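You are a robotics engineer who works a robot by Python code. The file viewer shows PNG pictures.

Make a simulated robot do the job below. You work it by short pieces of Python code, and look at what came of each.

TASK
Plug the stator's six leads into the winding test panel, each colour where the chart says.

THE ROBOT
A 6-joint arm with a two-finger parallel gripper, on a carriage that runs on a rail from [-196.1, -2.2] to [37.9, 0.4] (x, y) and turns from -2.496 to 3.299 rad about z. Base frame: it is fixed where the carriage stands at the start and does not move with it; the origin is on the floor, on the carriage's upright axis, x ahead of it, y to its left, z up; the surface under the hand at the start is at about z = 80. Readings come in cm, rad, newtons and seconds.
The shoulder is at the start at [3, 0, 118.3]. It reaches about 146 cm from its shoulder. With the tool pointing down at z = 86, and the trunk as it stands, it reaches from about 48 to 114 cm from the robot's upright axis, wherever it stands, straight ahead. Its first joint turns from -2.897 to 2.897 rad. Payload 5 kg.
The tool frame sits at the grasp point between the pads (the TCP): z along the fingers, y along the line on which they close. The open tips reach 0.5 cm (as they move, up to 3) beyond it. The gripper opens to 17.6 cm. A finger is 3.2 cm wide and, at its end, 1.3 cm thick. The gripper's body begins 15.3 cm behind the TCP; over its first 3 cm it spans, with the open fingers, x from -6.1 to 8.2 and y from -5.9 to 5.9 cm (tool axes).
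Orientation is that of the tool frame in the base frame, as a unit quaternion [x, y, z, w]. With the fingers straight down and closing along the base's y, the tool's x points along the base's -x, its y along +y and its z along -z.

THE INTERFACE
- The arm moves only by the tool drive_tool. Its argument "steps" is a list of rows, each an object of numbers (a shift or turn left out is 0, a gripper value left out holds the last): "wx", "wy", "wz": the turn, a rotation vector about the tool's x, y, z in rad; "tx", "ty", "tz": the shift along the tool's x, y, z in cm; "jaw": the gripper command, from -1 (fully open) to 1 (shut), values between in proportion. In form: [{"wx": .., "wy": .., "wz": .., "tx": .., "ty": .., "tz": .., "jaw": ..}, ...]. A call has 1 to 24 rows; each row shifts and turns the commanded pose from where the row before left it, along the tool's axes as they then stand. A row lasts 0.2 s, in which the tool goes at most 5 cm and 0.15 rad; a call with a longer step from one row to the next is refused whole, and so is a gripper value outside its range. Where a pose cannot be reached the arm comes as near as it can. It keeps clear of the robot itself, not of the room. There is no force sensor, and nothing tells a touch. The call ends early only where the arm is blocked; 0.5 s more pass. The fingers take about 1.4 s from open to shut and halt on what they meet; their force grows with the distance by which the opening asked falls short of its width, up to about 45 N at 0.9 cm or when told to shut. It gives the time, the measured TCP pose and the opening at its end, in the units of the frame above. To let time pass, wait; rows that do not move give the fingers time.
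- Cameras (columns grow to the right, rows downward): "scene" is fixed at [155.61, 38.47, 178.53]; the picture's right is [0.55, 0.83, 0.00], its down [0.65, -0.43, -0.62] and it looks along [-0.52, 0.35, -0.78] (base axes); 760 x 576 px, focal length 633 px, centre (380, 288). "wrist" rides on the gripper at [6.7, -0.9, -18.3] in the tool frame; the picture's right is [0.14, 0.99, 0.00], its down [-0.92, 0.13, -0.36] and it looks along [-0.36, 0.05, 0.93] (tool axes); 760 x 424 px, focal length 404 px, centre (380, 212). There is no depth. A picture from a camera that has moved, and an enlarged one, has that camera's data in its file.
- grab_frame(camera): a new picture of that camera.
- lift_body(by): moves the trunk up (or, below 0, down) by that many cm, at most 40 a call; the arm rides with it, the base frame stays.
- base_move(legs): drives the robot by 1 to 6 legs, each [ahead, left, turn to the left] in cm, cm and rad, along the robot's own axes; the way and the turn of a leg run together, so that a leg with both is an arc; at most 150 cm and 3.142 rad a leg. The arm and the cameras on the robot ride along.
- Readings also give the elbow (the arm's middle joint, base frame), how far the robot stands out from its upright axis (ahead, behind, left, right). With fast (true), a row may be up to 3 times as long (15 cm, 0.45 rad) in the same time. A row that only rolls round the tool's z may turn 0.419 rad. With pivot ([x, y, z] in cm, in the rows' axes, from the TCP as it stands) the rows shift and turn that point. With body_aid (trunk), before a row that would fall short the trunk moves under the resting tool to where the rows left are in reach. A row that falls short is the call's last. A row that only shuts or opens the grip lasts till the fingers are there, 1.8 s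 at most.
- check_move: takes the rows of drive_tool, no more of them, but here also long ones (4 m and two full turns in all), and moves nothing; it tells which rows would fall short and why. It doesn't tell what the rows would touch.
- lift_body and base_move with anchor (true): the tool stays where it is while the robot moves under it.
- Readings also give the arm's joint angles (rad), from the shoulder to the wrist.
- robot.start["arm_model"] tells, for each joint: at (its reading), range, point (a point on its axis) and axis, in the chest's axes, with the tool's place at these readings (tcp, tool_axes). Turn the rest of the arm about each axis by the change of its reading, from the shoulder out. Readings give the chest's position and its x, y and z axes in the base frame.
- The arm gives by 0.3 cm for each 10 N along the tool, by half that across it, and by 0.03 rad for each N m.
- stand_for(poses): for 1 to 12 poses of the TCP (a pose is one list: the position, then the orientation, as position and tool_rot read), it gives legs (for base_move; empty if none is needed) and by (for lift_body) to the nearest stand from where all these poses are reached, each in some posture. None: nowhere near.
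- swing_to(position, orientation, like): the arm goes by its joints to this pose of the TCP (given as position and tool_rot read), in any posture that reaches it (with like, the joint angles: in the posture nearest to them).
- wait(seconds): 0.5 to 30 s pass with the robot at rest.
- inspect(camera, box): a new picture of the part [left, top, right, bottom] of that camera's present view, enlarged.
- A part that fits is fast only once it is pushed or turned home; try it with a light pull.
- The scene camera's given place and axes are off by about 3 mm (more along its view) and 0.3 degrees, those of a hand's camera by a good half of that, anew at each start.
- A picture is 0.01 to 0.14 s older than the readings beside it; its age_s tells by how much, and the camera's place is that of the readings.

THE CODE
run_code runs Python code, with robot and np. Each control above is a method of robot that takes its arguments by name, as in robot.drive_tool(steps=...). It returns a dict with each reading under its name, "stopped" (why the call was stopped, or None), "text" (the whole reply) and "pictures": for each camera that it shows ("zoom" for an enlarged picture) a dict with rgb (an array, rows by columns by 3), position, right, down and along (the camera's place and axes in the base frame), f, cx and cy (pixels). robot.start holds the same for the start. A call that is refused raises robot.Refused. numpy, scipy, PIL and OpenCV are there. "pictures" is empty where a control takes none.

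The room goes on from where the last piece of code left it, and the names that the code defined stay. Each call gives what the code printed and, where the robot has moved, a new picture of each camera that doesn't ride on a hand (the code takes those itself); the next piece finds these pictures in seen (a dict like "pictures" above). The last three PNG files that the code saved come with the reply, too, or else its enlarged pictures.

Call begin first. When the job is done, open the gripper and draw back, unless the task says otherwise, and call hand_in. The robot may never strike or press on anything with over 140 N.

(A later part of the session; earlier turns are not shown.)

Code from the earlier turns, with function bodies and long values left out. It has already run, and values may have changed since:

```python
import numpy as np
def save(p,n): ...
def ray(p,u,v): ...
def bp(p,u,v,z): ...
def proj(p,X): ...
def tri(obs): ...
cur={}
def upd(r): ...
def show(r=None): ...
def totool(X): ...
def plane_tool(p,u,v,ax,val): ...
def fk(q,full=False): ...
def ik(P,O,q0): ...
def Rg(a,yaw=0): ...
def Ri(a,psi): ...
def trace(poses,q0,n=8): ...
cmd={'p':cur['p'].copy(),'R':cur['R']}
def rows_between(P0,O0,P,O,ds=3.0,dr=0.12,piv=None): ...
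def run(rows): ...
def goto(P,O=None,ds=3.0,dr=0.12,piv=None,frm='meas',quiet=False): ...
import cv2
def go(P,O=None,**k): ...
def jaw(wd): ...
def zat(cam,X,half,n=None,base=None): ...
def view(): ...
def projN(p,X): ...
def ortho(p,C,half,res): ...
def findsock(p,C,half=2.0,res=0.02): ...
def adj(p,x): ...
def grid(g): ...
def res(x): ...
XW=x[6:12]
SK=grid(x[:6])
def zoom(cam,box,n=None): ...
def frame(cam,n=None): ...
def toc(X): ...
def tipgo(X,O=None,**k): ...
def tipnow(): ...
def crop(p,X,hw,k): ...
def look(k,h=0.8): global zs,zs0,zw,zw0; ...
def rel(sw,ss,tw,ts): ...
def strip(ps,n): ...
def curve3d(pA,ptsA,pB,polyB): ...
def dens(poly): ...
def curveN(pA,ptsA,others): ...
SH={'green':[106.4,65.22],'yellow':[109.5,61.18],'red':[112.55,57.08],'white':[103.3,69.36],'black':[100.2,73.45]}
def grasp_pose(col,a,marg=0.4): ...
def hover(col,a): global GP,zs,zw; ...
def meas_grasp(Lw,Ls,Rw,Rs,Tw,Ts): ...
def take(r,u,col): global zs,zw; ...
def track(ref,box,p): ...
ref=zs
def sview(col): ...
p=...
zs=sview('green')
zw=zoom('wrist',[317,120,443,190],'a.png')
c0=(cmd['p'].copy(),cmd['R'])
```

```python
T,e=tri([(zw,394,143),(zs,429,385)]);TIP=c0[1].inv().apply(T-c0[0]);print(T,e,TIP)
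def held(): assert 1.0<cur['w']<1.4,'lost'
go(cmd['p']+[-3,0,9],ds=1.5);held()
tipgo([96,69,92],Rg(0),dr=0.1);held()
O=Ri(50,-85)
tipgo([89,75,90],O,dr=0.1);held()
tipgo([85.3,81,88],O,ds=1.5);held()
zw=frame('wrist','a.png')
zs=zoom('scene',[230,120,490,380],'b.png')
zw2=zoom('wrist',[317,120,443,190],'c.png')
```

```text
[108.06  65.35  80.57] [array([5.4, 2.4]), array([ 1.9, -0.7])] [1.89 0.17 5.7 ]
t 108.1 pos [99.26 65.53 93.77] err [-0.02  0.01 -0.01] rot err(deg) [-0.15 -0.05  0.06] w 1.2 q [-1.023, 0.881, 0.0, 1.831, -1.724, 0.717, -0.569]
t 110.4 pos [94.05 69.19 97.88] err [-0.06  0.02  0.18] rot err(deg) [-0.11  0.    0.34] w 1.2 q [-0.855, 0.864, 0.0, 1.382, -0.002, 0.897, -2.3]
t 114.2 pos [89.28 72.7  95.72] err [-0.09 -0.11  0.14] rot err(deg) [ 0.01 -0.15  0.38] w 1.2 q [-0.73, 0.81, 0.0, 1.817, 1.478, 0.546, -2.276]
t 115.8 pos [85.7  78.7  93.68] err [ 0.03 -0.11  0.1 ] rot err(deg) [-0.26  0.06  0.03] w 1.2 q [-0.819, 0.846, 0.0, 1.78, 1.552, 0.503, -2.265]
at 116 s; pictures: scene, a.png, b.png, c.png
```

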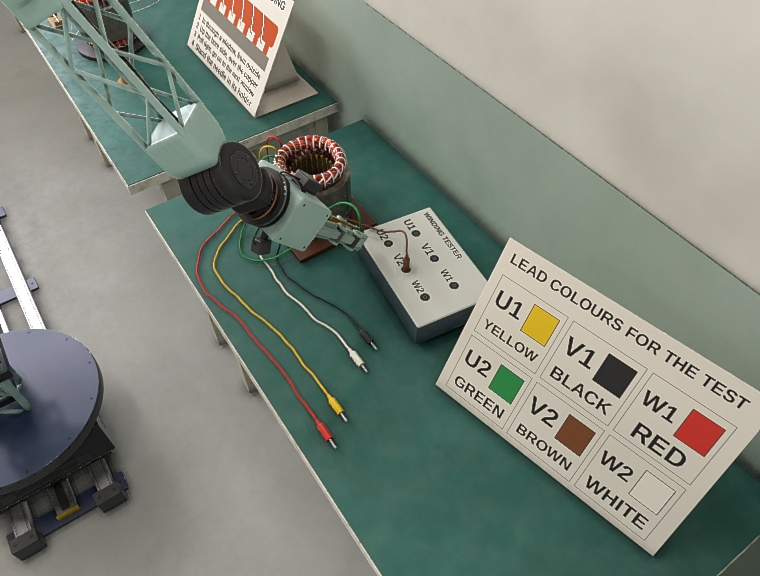

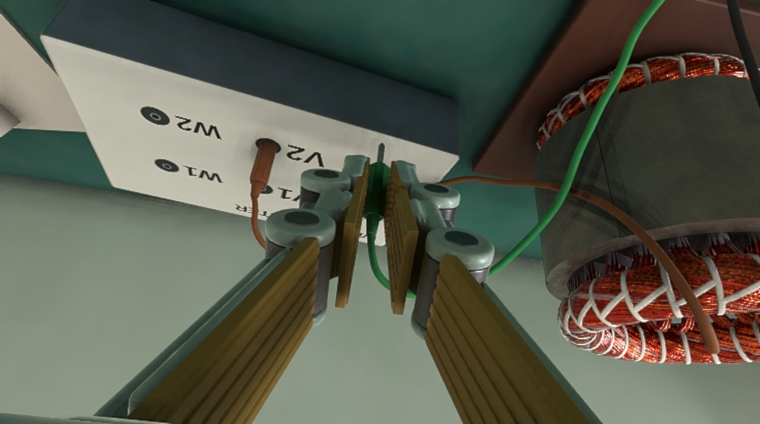

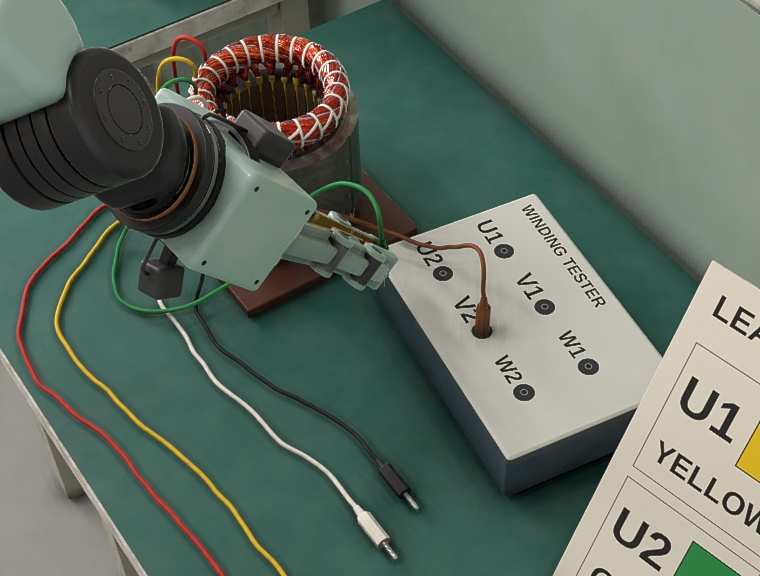

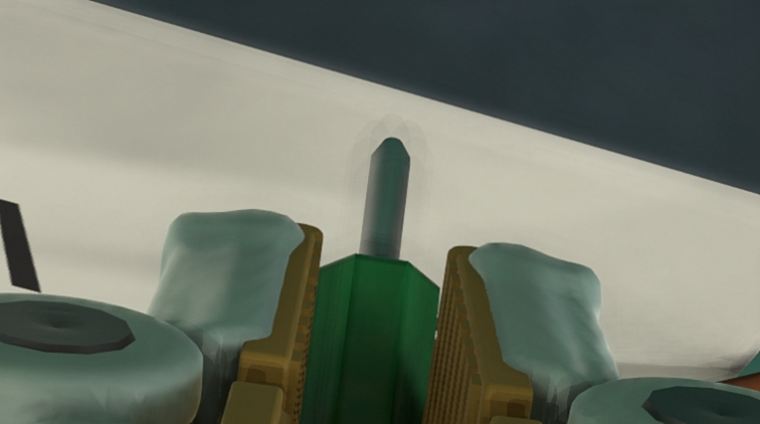

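```python
O=Ri(50,-90)
tipgo([85.3,83.5,86.8],O,ds=1)
tipgo(SK['U2']+[0,2.2,0.8],O,ds=0.6);held()
zs=zat('scene',SK['U2']+[0,0,3],63,'c.png')
tipgo(SK['U2']+[0,0,0.7],O,ds=0.6);held()
look('U2')
```

```text
t 117.2 pos [85.36 81.19 92.35] err [-0.11 -0.1  -0.03] rot err(deg) [-0.16 -0.47  0.35] w 1.2 q [-0.859, 0.867, 0.0, 1.772, 1.691, 0.44, -2.306]
t 119.7 pos [85.43 87.25 92.5 ] err [-0.07  0.    0.11] rot err(deg) [-0.05  0.26  0.01] w 1.2 q [-0.906, 0.908, 0.0, 1.649, 1.555, 0.414, -2.1]
t 120.8 pos [85.42 85.04 92.36] err [-0.08 -0.01  0.07] rot err(deg) [ 0.02  0.18 -0.02] w 1.2 q [-0.888, 0.894, 0.0, 1.695, 1.616, 0.424, -2.183]
at 121 s; pictures: scene, c.png, a.png, b.png
```

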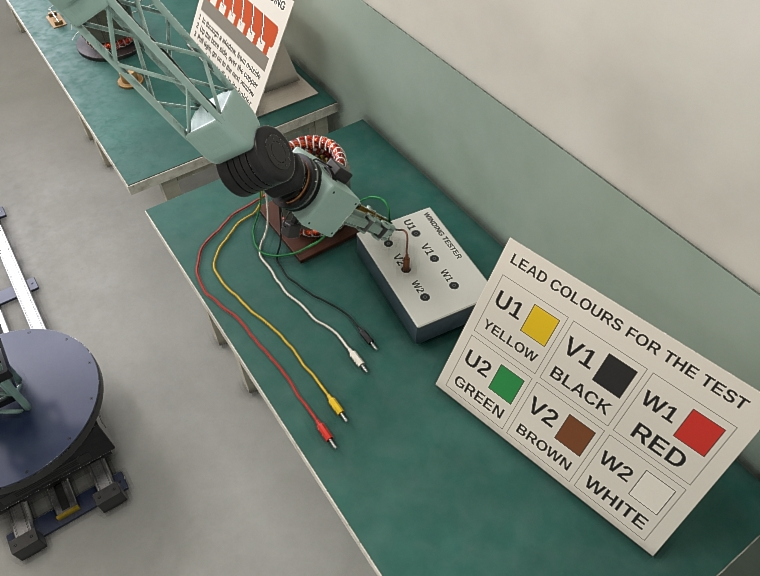

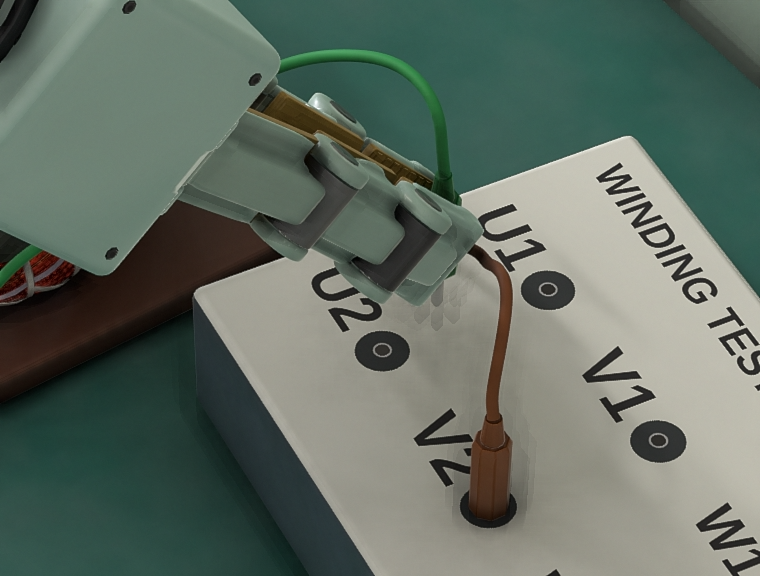

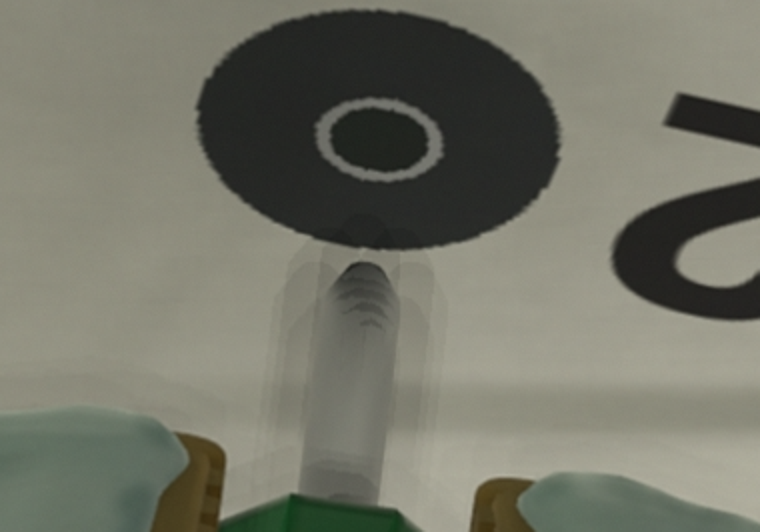

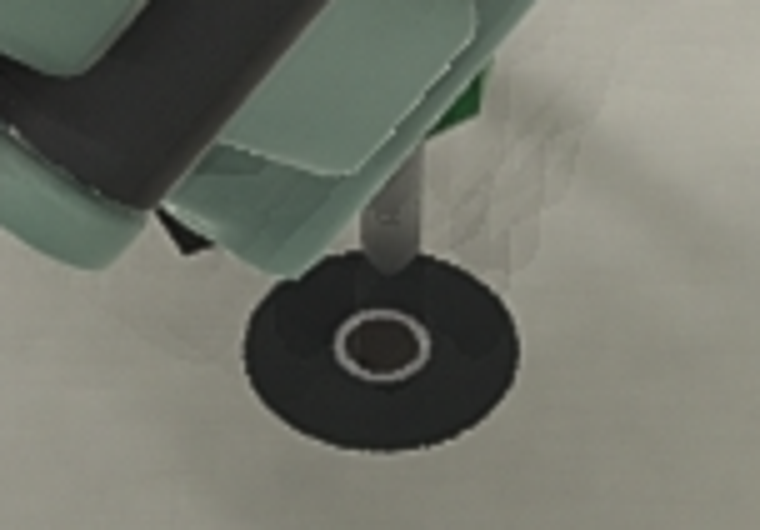

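```python
d=rel((379,139),(383,345),(364,273),(390,264))
go(cmd['p']-d+[0,0,0.25],ds=0.25)
look('U2',0.5)
```

```text
sock [85.39 87.23 86.08] [array([2.8, 6.8]), array([-0.9,  5.4])] tip [85.4  87.27 86.87] [array([1.6, 3.6]), array([-0.4,  2.9])] rel [0.01 0.04 0.79]
t 121.9 pos [85.53 84.85 91.75] err [ 0.04 -0.15  0.01] rot err(deg) [ 0.02  0.18 -0.02] w 1.2 q [-0.887, 0.899, 0.0, 1.695, 1.627, 0.426, -2.196]
at 122 s; pictures: scene, a.png, b.png
```

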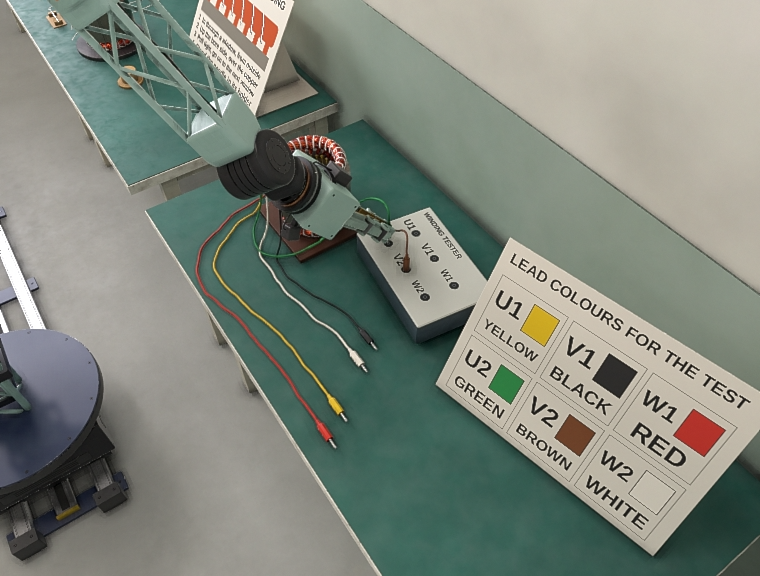

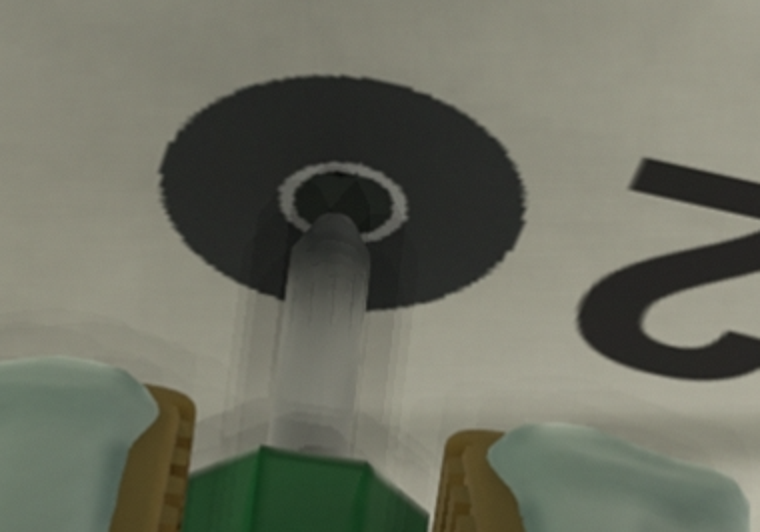

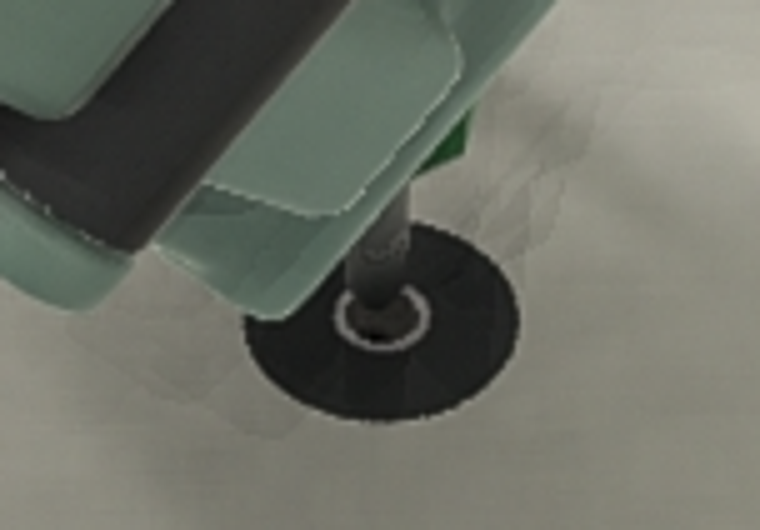

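```python
d=rel((343,202),(383,315),(334,223),(376,298))
z0=cmd['p'][2]-d[2]
def down(k,depths,dxy=(0,0)):
    ps=[]
    for i,dp in enumerate(depths):
        P=cmd['p'].copy();P[2]=z0-dp
        if i==0:P[:2]+=dxy
        go(P,ds=0.17);held();look(k,0.5);ps.append(zw)
    strip(ps,'c.png')
down('U2',[0.5,1.2],-0.6*d[:2])
```

```text
sock [85.54 87.13 86.28] [array([2.7, 6. ]), array([-0.7,  4.8])] tip [85.57 87.05 86.49] [array([4. , 8.9]), array([-1. ,  7.1])] rel [ 0.03 -0.08  0.22]
t 123.1 pos [85.34 84.95 91.26] err [-0.13 -0.1   0.24] rot err(deg) [ 0.17  0.18 -0.02] w 1.2 q [-0.888, 0.908, 0.0, 1.696, 1.653, 0.424, -2.222]
t 124.4 pos [85.38 85.02 90.47] err [-0.09 -0.03  0.15] rot err(deg) [ 0.1   0.1  -0.05] w 1.2 q [-0.888, 0.916, 0.0, 1.696, 1.67, 0.426, -2.243]
at 124 s; pictures: scene, a.png, b.png, c.png
```

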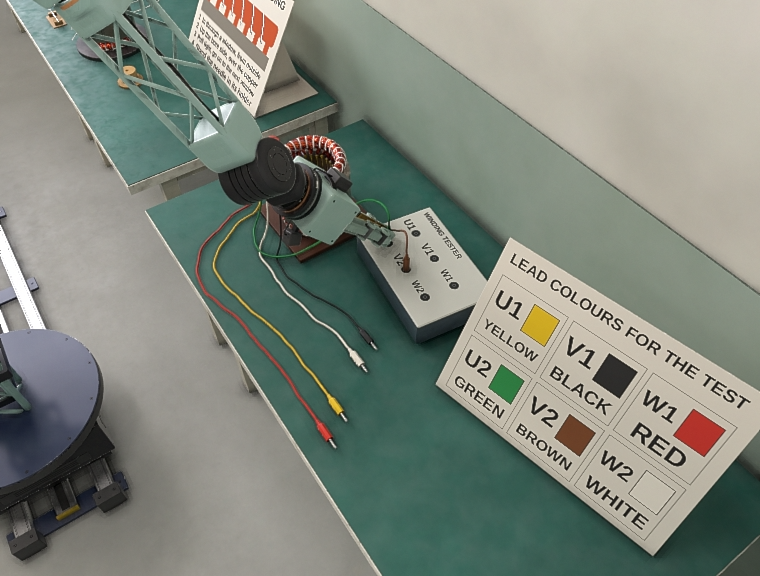

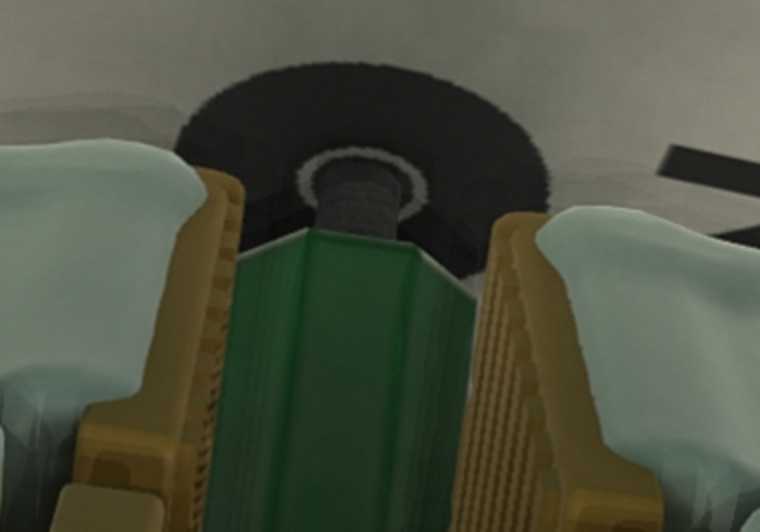

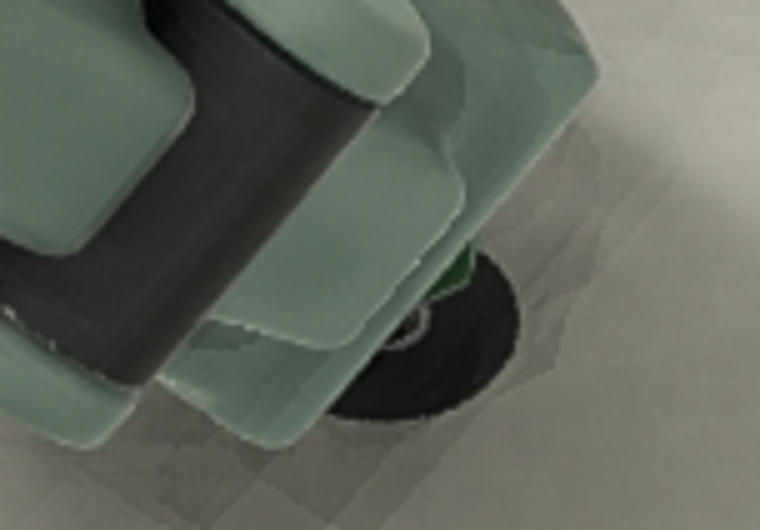

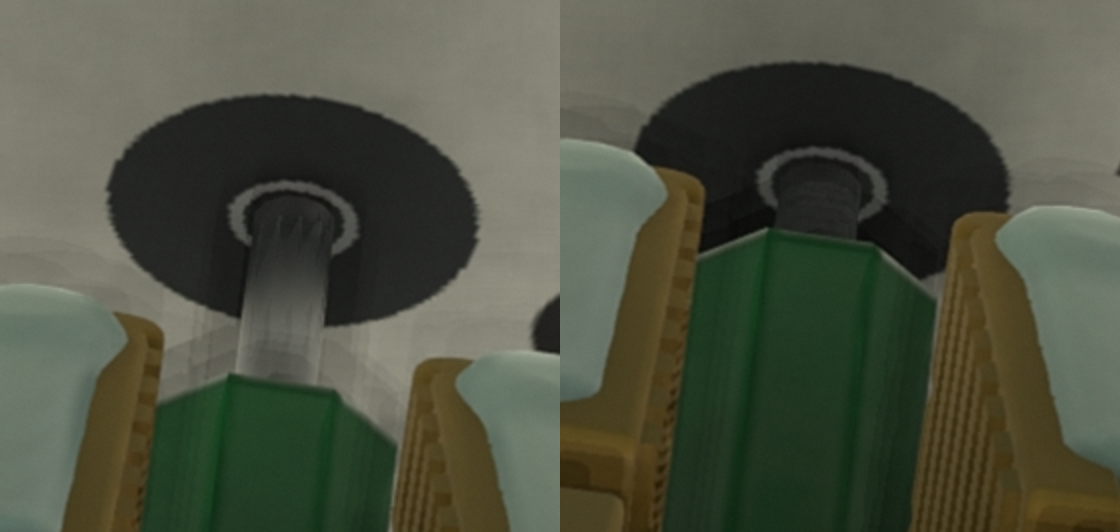

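```python
down('U2',[1.9,2.3,2.55])
```

```text
t 125.6 pos [85.52 85.01 90.25] err [ 0.05 -0.04  0.63] rot err(deg) [ 0.53  0.18 -0.02] w 1.2 q [-0.887, 0.922, 0.0, 1.698, 1.695, 0.435, -2.269]
t 126.6 pos [85.44 84.91 89.75] err [-0.03 -0.14  0.53] rot err(deg) [0.28 0.17 0.24] w 1.2 q [-0.888, 0.927, 0.0, 1.695, 1.691, 0.429, -2.267]
t 127.2 pos [85.44 84.9  89.73] err [-0.03 -0.15  0.76] rot err(deg) [0.38 0.12 0.13] w 1.2 q [-0.887, 0.927, 0.0, 1.696, 1.7, 0.433, -2.276]
at 127 s; pictures: scene, a.png, b.png, c.png
```

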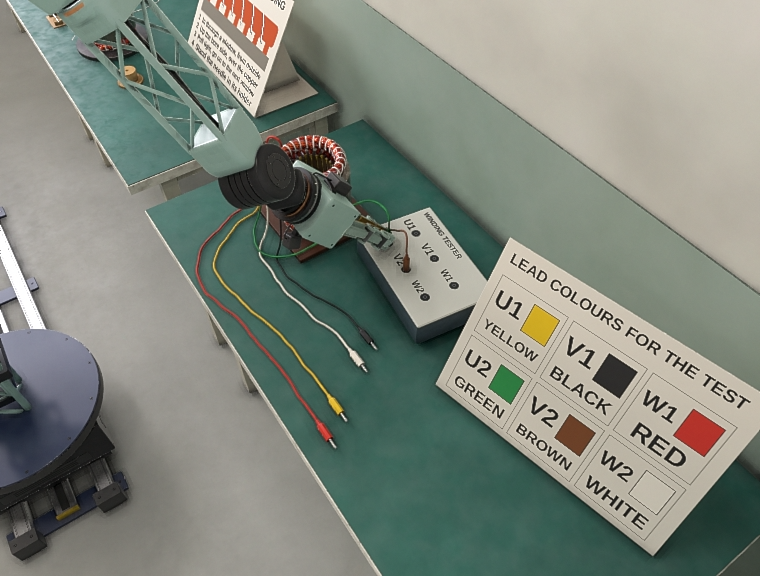

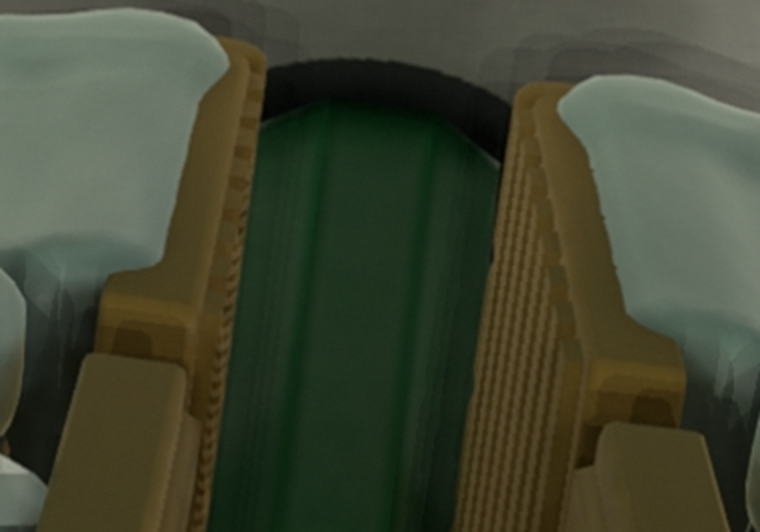

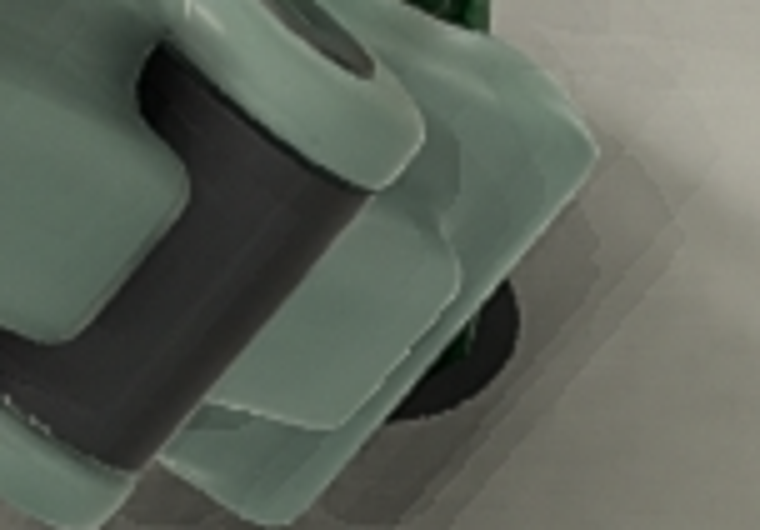

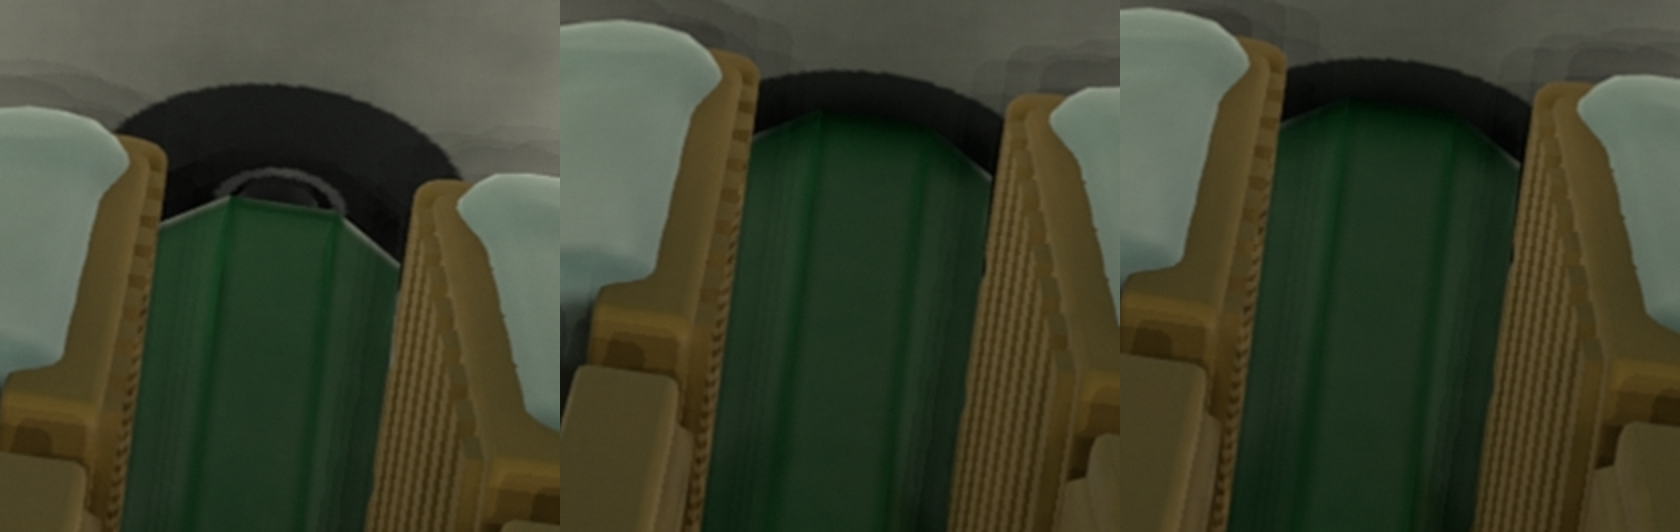

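```python
down('U2',[1.5,1.85])
def release(k):
    jaw(2.6)
    go(cmd['p']+cmd['R'].apply([0,0,-3]),ds=0.8)
    zat('wrist',SK[k]+[0,0,2],90,'a.png')
    go(cmd['p']+cmd['R'].apply([0,0,-10]),ds=1.5)
    zoom('scene',[230,120,490,380],'b.png')
release('U2')
```

```text
t 129.1 pos [85.33 85.11 89.85] err [-0.14  0.06 -0.17] rot err(deg) [-0.75  0.17  0.24] w 1.2 q [-0.89, 0.923, 0.0, 1.686, 1.634, 0.419, -2.21]
t 130.0 pos [85.33 85.06 89.82] err [-0.14  0.01  0.15] rot err(deg) [ 0.35 -0.15 -0.06] w 1.2 q [-0.888, 0.925, 0.0, 1.698, 1.709, 0.428, -2.285]
width 2.7 None
t 131.9 pos [85.36 83.16 91.98] err [-0.11  0.04  0.01] rot err(deg) [-0.05 -0.01  0.26] w 2.7 q [-0.873, 0.885, 0.0, 1.731, 1.662, 0.435, -2.253]
t 133.7 pos [85.46 76.71 99.69] err [-0.01  0.01  0.06] rot err(deg) [-0.05  0.05  0.1 ] w 2.7 q [-0.819, 0.745, 0.0, 1.847, 1.562, 0.461, -2.194]
at 134 s; pictures: scene, c.png, a.png, b.png
```

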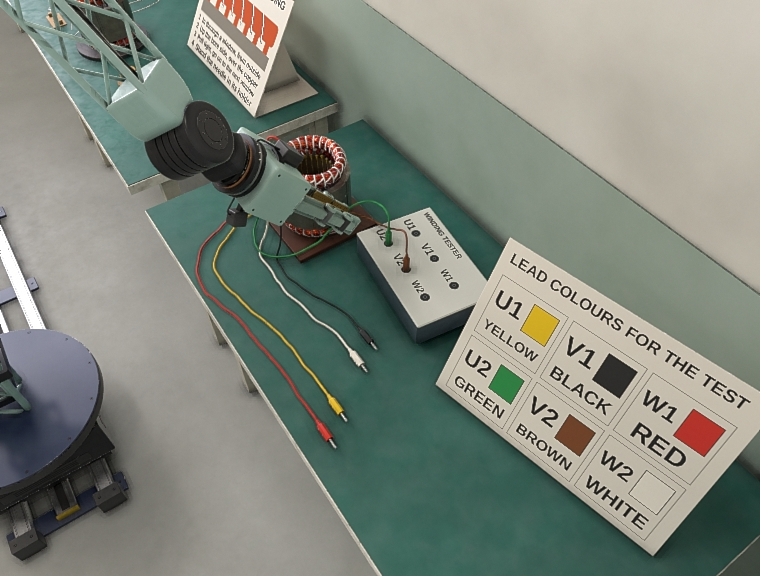

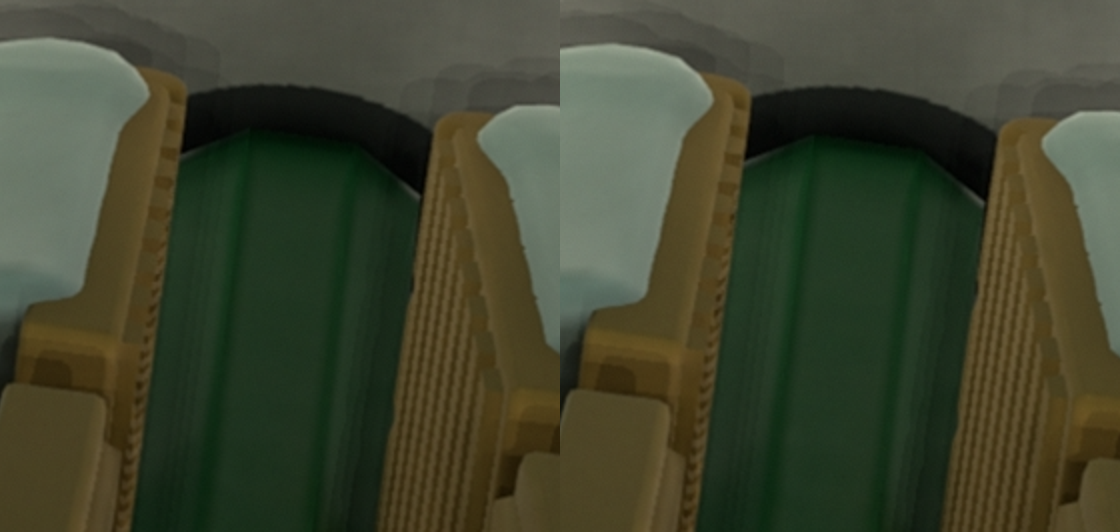

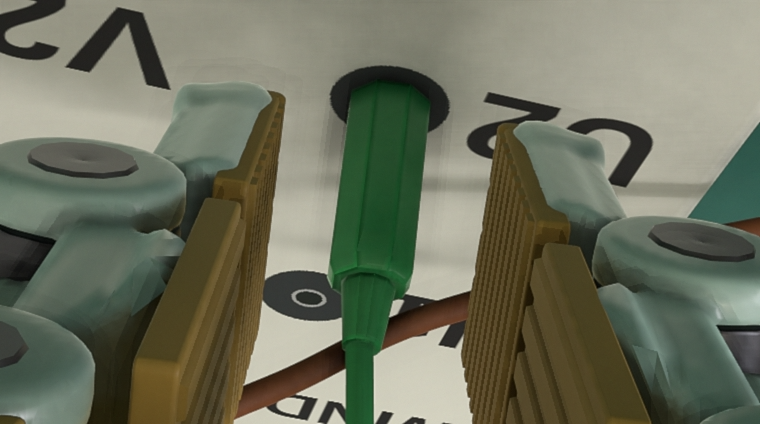

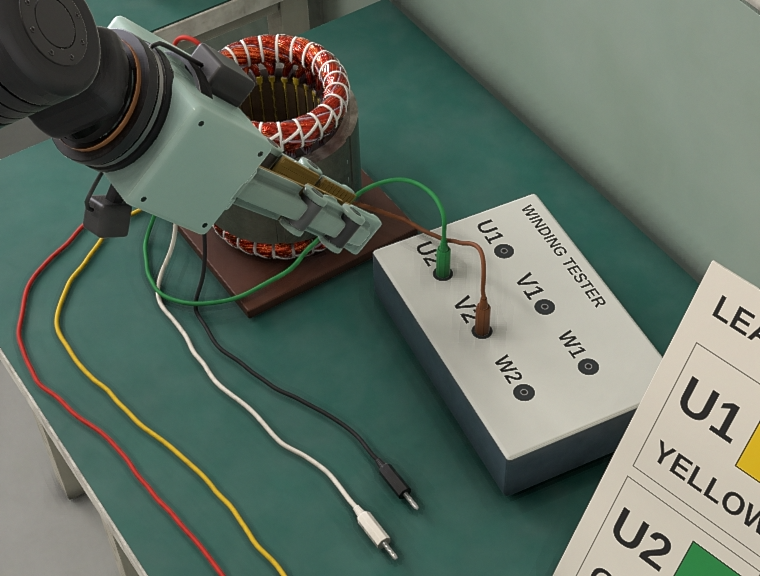

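```python
def grasp_pose(col,a,marg=0.45):
    O=Rg(a);c=O.apply([-1.6,0,2.7]);x=SH[col][0]-3.2*np.cos(np.radians(a))-marg
    return np.array([x-0.1,SH[col][1]+0.15,79.85])-c,O
go([88,72,106],ds=3)
go([98,65,104],Rg(0,-20))
jaw(2.4)
go([104,61,96],Rg(45))
def hover(col,a):
    global zs,zw,GP
    GP,O=grasp_pose(col,a);print(GP)
    go(GP+[0,0,6],O);go(GP+[0,0,1.5],O,ds=1.2)
    zs=sview(col);save(zs,'a.png');zw=zoom('wrist',[317,120,443,190],'b.png')
hover('yellow',60)
```

```text
t 134.8 pos [ 87.86  72.08 105.87] err [-0.14  0.08 -0.13] rot err(deg) [-0.05 -0.01  0.26] w 2.7 q [-0.749, 0.654, 0.0, 1.864, 1.372, 0.51, -2.044]
t 137.7 pos [ 98.08  65.18 104.15] err [0.08 0.18 0.15] rot err(deg) [-0.02 -0.11  0.3 ] w 2.7 q [-0.794, 0.808, 0.0, 1.354, -0.002, 0.977, -2.011]
width 2.43 None
t 140.8 pos [104.05  61.28  95.99] err [ 0.05  0.28 -0.01] rot err(deg) [0.11 0.08 0.04] w 2.43 q [-0.918, 0.827, 0.0, 1.824, -1.658, 0.592, -0.728]
[105.81  61.33  82.59]
t 142.5 pos [105.94  61.46  88.45] err [ 0.13  0.13 -0.14] rot err(deg) [-0.06  0.41  0.1 ] w 2.43 q [-0.956, 1.009, 0.0, 1.841, -2.019, 0.892, -0.305]
t 143.8 pos [105.8   61.38  84.15] err [-0.01  0.05  0.06] rot err(deg) [-0.1   0.25 -0.06] w 2.43 q [-0.956, 1.072, 0.0, 1.82, -2.049, 0.913, -0.258]
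at 144 s; pictures: scene, a.png, b.png
```

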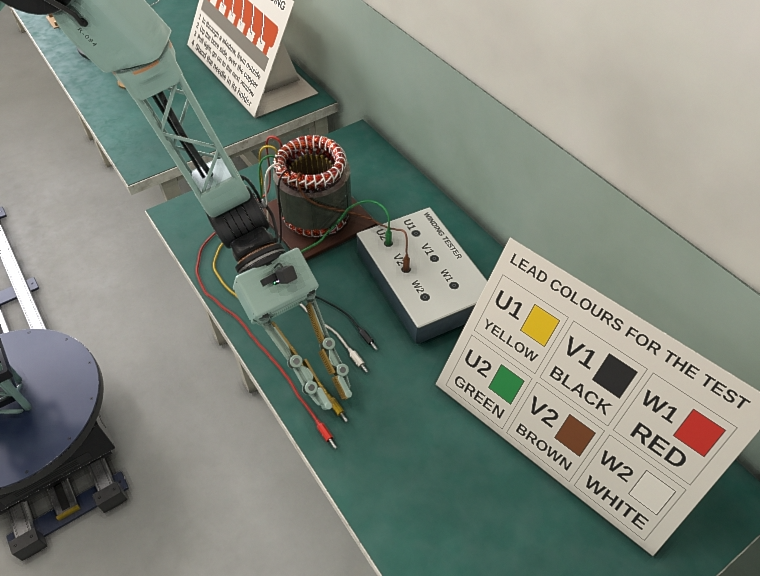

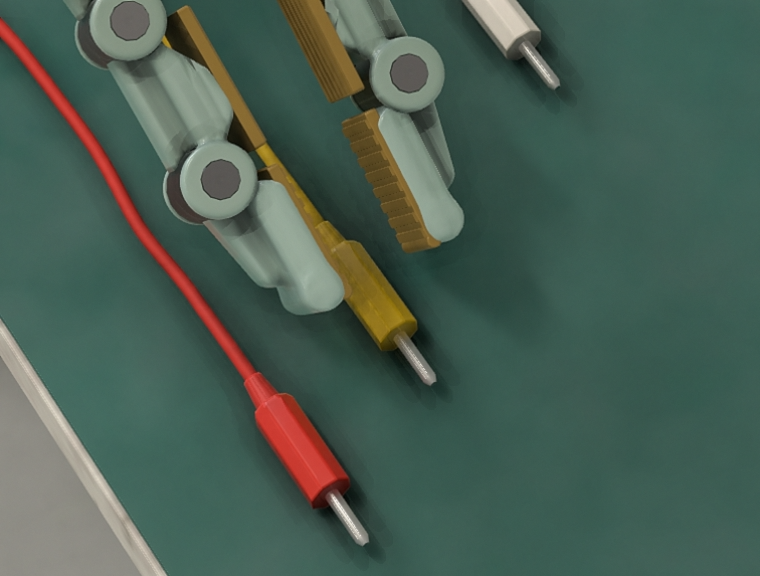

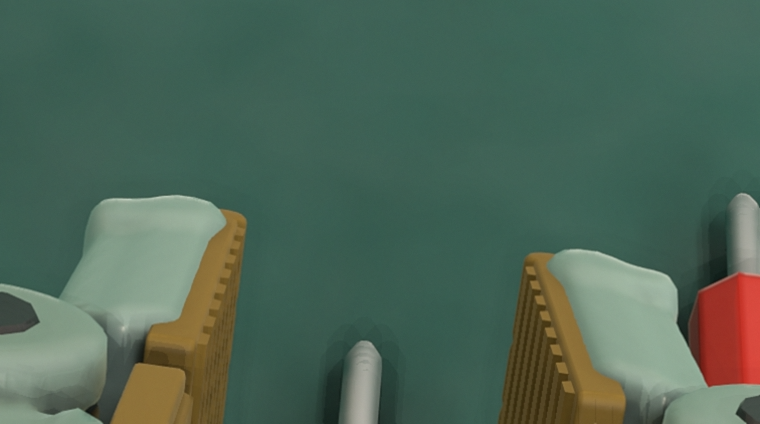

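```python
r,u=meas_grasp((245,215),(437,243),(528,257),(350,292),(364,345),(433,382))
def take(col,dxy,box):
    global zs,zw,zw2,c0
    ref=zs
    go(cmd['p']+[dxy[0],dxy[1],-1.0],ds=0.4)
    while True:
        p=sview(col);print('  z',round(cmd['p'][2],2),track(ref,box,p))
        if cmd['p'][2]<GP[2]-0.1: break
        go(cmd['p']+[0,0,-0.17],ds=0.18)
    jaw(0)
    zs=sview(col);zw=zoom('wrist',[317,120,443,190],'a.png');save(zs,'b.png');c0=(cur['p'].copy(),cmd['R'])
    go(cmd['p']+[-0.2,0,2],ds=0.5)
    zw2=zoom('wrist',[317,120,443,190],'c.png')
take('yellow',(np.clip(-2.35-u[0],-.4,.4),-0.8*r[1]),(192,152,250,210))
```

```text
[109.25  62.7   84.1 ] [109.21  60.03  84.06] [111.21  61.28  80.57] [array([-2. , -0.8]), array([-0.6,  0.3])] [array([11.2,  4.4]), array([ 3.7, -1.4])] [array([6.4, 2.5]), array([ 2.4, -1. ])] lower corner rel tip [-3.58  0.09  0.74] upper [-1.98  0.09  3.51]
t 144.8 pos [105.64  61.33  83.15] err [0.2  0.07 0.06] rot err(deg) [-0.1   0.41 -0.06] w 2.43 q [-0.958, 1.086, 0.0, 1.819, -2.056, 0.918, -0.244]
  z 83.09 (array([-2.8 , 14.44]), 0.97)
t 145.4 pos [105.48  61.22  83.  ] err [ 0.04 -0.04  0.08] rot err(deg) [-0.06  0.41  0.1 ] w 2.43 q [-0.958, 1.087, 0.0, 1.82, -2.058, 0.918, -0.241]
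  z 82.92 (array([-6.42, 15.74]), 0.97)
t 145.8 pos [105.44  61.4   82.83] err [-0.    0.14  0.08] rot err(deg) [-0.06  0.41  0.1 ] w 2.43 q [-0.96, 1.089, 0.0, 1.82, -2.058, 0.92, -0.239]
  z 82.75 (array([-5.47, 14.83]), 0.97)
t 146.2 pos [105.44  61.4   82.82] err [-0.    0.14  0.24] rot err(deg) [-0.06  0.25  0.1 ] w 2.43 q [-0.96, 1.091, 0.0, 1.82, -2.059, 0.922, -0.237]
  z 82.58 (array([-5.36, 16.13]), 0.97)
t 146.6 pos [105.42  61.4   82.8 ] err [-0.02  0.14  0.39] rot err(deg) [ 0.  -0.1  0. ] w 2.43 q [-0.96, 1.093, 0.0, 1.82, -2.061, 0.929, -0.232]
  z 82.41 (array([-5.84, 15.95]), 0.99)
width 1.18 None
t 149.5 pos [105.56  61.33  84.38] err [ 0.32  0.07 -0.03] rot err(deg) [ 0.06  0.1  -0.1 ] w 1.18 q [-0.96, 1.066, 0.0, 1.831, -2.051, 0.918, -0.248]
at 150 s; pictures: scene, a.png, b.png, c.png
```

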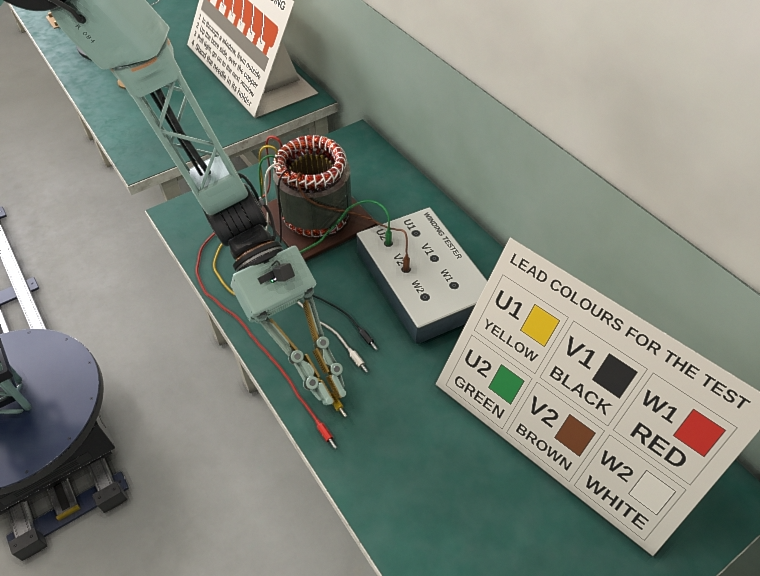

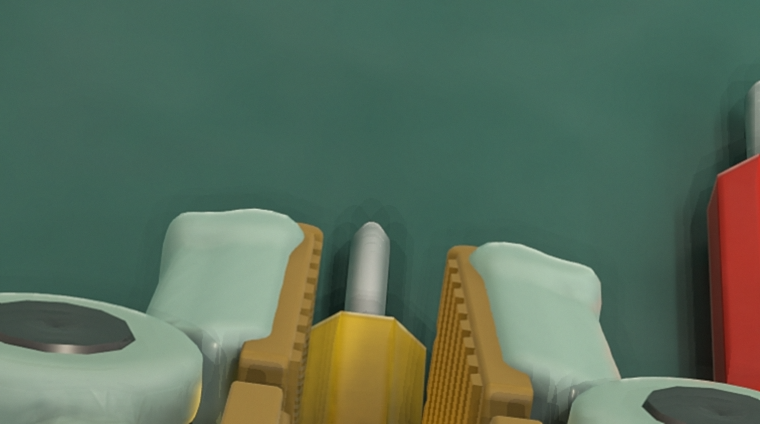

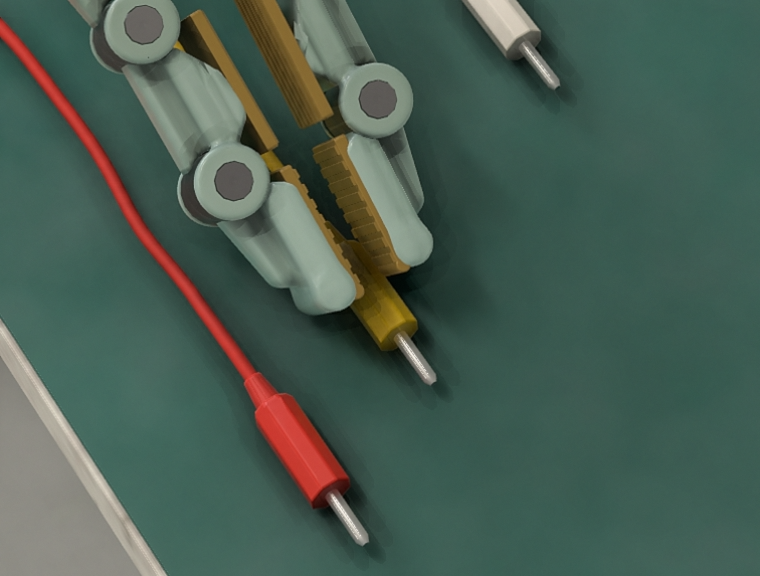

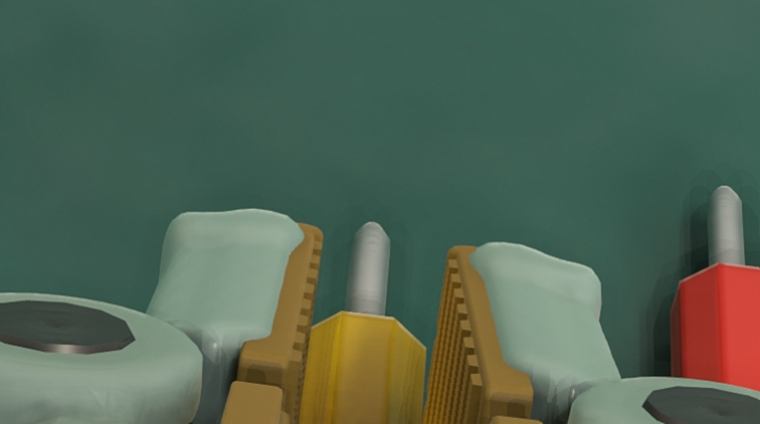

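```python
T,e=tri([(zw,372,226),(zs,433,382)]);TIP=c0[1].inv().apply(T-c0[0]);print(T,e,TIP)
go(cmd['p']+[-3,0,10],ds=1.5);held()
tipgo([98,66,93],Rg(0),dr=0.1);held()
O=Ri(60,-70)
tipgo([88,73,96],O,dr=0.1);held()
tipgo([83,81,101],O,ds=1.5);held()
tipgo([84,92,101],O,ds=1.5);held()
tipgo([86.1,94,95],O,ds=1.2);held()
zw=frame('wrist','a.png')
zs=zoom('scene',[230,120,490,380],'b.png')
```

```text
[111.2   61.25  80.56] [array([3.8, 1.5]), array([ 1.3, -0.6])] [0.99 0.09 6.01]
t 151.5 pos [102.41  61.28  94.54] err [0.17 0.02 0.13] rot err(deg) [ 0.06  0.1  -0.1 ] w 1.18 q [-0.995, 0.911, 0.0, 1.916, -1.963, 0.895, -0.335]
t 154.2 pos [97.13 66.25 98.94] err [ 0.12  0.16 -0.07] rot err(deg) [-0.11  0.    0.34] w 1.18 q [-0.81, 0.852, 0.0, 1.379, -0.002, 0.911, -2.344]
t 158.1 pos [ 88.91  71.12 101.81] err [0.09 0.1  0.11] rot err(deg) [-0.17 -0.21  0.18] w 1.18 q [-0.742, 0.75, 0.0, 1.66, 0.81, 0.689, -1.817]
t 160.2 pos [ 83.73  79.13 106.68] err [-0.09  0.11 -0.02] rot err(deg) [-0.01 -0.03  0.24] w 1.18 q [-0.85, 0.73, 0.0, 1.576, 0.74, 0.716, -1.623]
t 162.3 pos [ 84.83  90.06 106.74] err [0.01 0.04 0.04] rot err(deg) [-0.11  0.01  0.33] w 1.18 q [-0.922, 0.853, 0.0, 1.297, 0.63, 0.803, -1.415]
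t 163.9 pos [ 86.81  92.04 100.7 ] err [-0.11  0.02 -0.  ] rot err(deg) [0.12 0.16 0.28] w 1.18 q [-0.915, 0.946, 0.0, 1.232, 0.651, 0.782, -1.445]
at 164 s; pictures: scene, a.png, b.png
```

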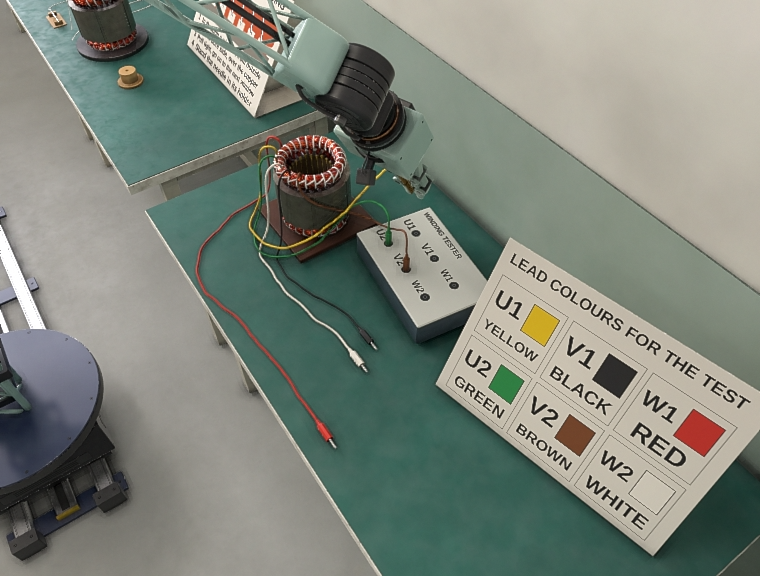

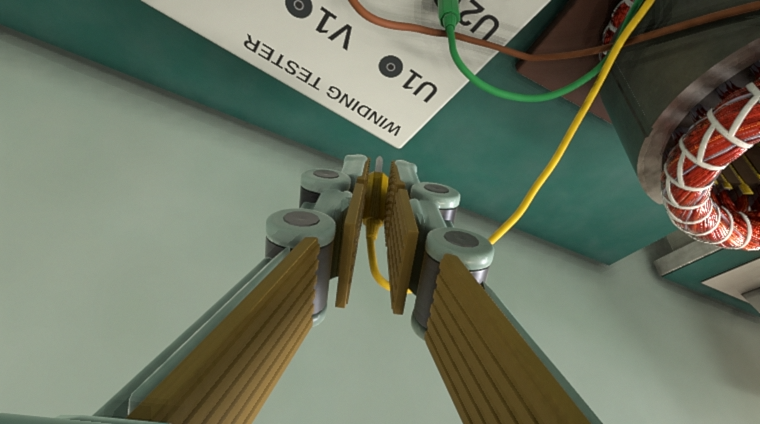

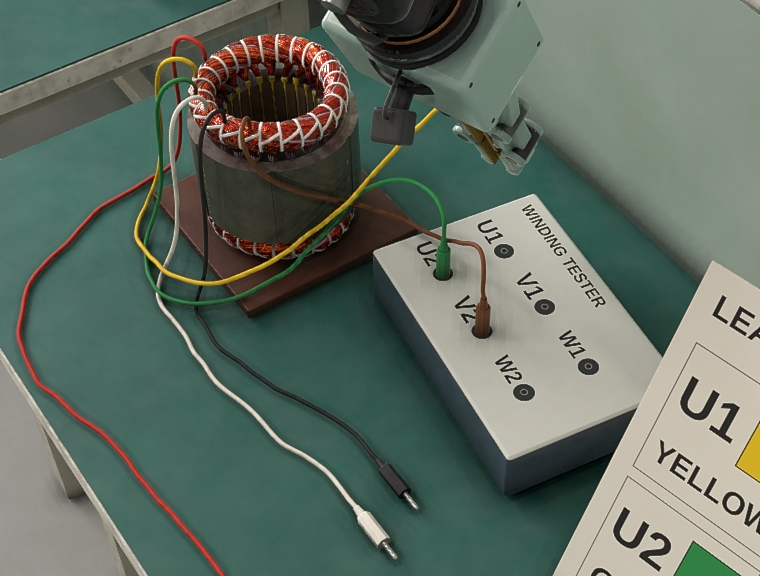

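```python
tipgo(SK['U1']+[0,0.3,3],O,ds=1.2);held()
tipgo(SK['U1']+[0,0,0.6],O,ds=0.5);held()
look('U1');frame('wrist','c.png')
```

```text
t 165.4 pos [86.98 91.71 94.56] err [ 0.03 -0.05 -0.15] rot err(deg) [0.21 0.23 0.39] w 1.18 q [-0.913, 0.998, 0.0, 1.257, 0.702, 0.724, -1.517]
t 166.9 pos [86.97 91.57 92.44] err [0.02 0.11 0.13] rot err(deg) [0.06 0.07 0.26] w 1.18 q [-0.911, 1.018, 0.0, 1.267, 0.723, 0.702, -1.546]
at 167 s; pictures: scene, a.png, b.png, c.png
```

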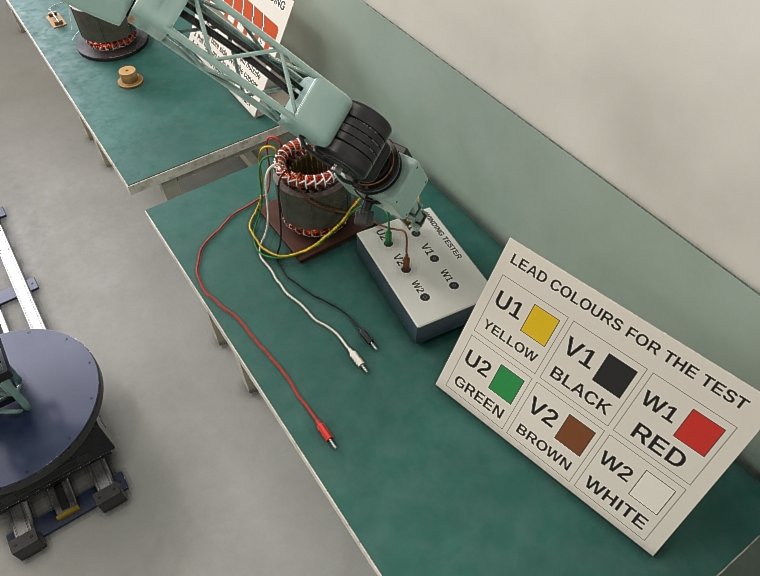

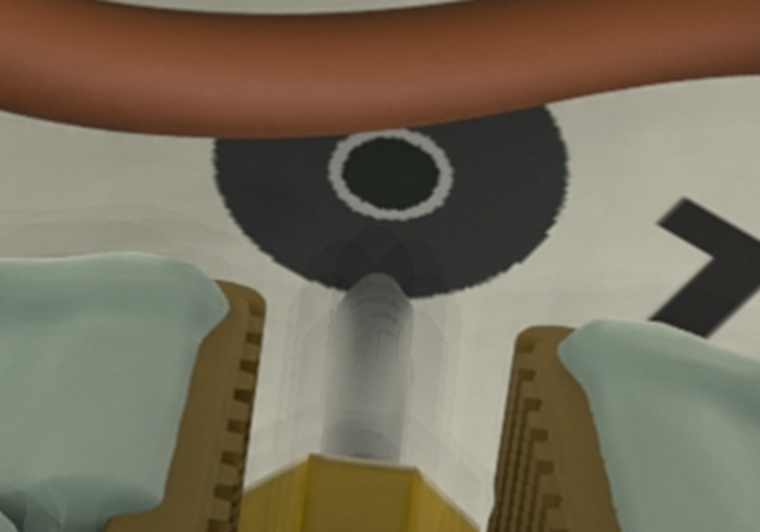

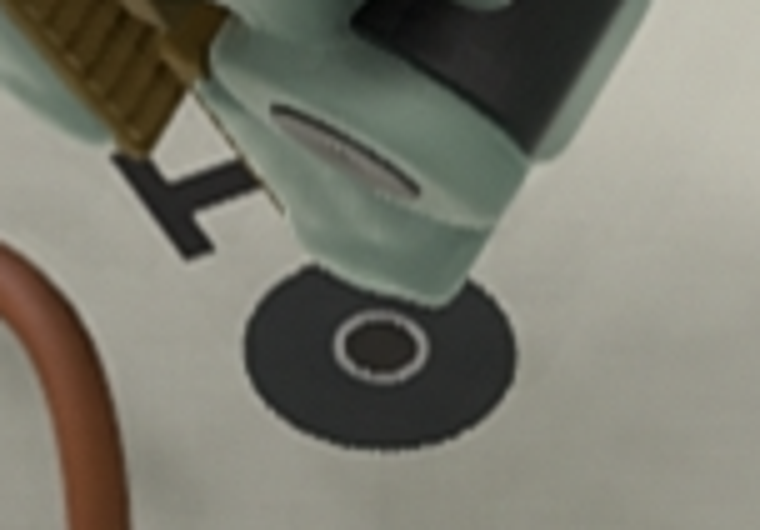

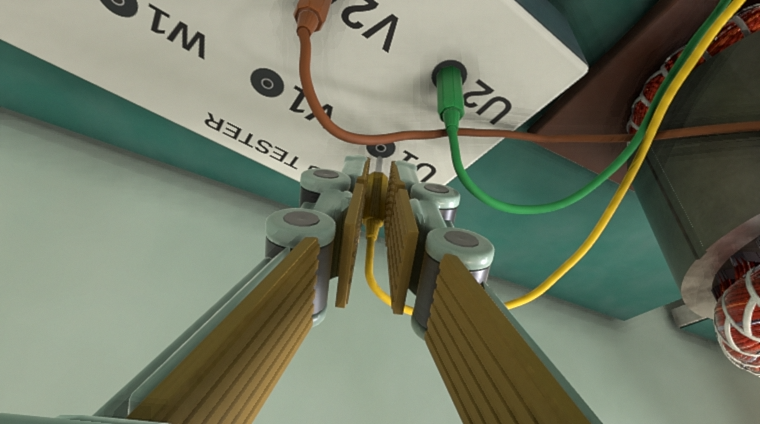

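```python
camT=np.array([6.7,-0.9,-18.3])
def camcoords(p,X): d=X-p['position'];return np.array([d@p['right'],d@p['down'],d@p['along']])
# tip distance from the camera at grasp time
dist=np.linalg.norm(T-(zw2['position']-(cur['p']*0)) ) if False else None
Sx,e=tri([(zw,391,173),(zs,382,347)]);print('sock',Sx,e)
o,dd=ray(zw,378,286)
for h in (0.5,0.6,0.7,0.8): 
    X=bp(zw,378,286,Sx[2]+h);print(h,X-Sx,'dist',np.linalg.norm(X-o))
Cn,e=tri([(zw,517,333),(zs,141,153)]);print('corner',Cn,e,'dist',np.linalg.norm(Cn-o))
oc=adj({'position':np.zeros(3),'right':np.array([1.,0,0]),'down':np.array([0,1.,0]),'along':np.array([0,0,1.])},XW)
print('cam in tool',toc(zw['position']),totool(zw['position']),'tip dist from TIP',np.linalg.norm(TIP-totool(zw['position'])))
# corner in tool coordinates from earlier measures: (1.62,0.62,2.72)
print('tip by corner',Cn+cmd['R'].apply(TIP-[1.62,0.65,2.72])-Sx)
```

```text
sock [86.11 93.49 86.02] [array([-0. , -2.4]), array([ 0.6, -1.8])]
0.5 [-0.13  0.32  0.5 ] dist 25.32692665462743
0.6 [-0.09  0.23  0.6 ] dist 25.189218931821134
0.7 [-0.05  0.15  0.7 ] dist 25.05151120901481
0.8 [-0.02  0.06  0.8 ] dist 24.91380348620851
corner [86.45 91.13 89.52] [array([-0.2, -2.4]), array([ 0.4, -1.5])] dist 21.339984866485704
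cam in tool [  6.56  -0.84 -18.34] [  6.68  -0.7  -18.29] tip dist from TIP 24.96621560055356
tip by corner [ 0.12 -0.11  0.96]
at 167 s; pictures: none, as the robot has not moved
```

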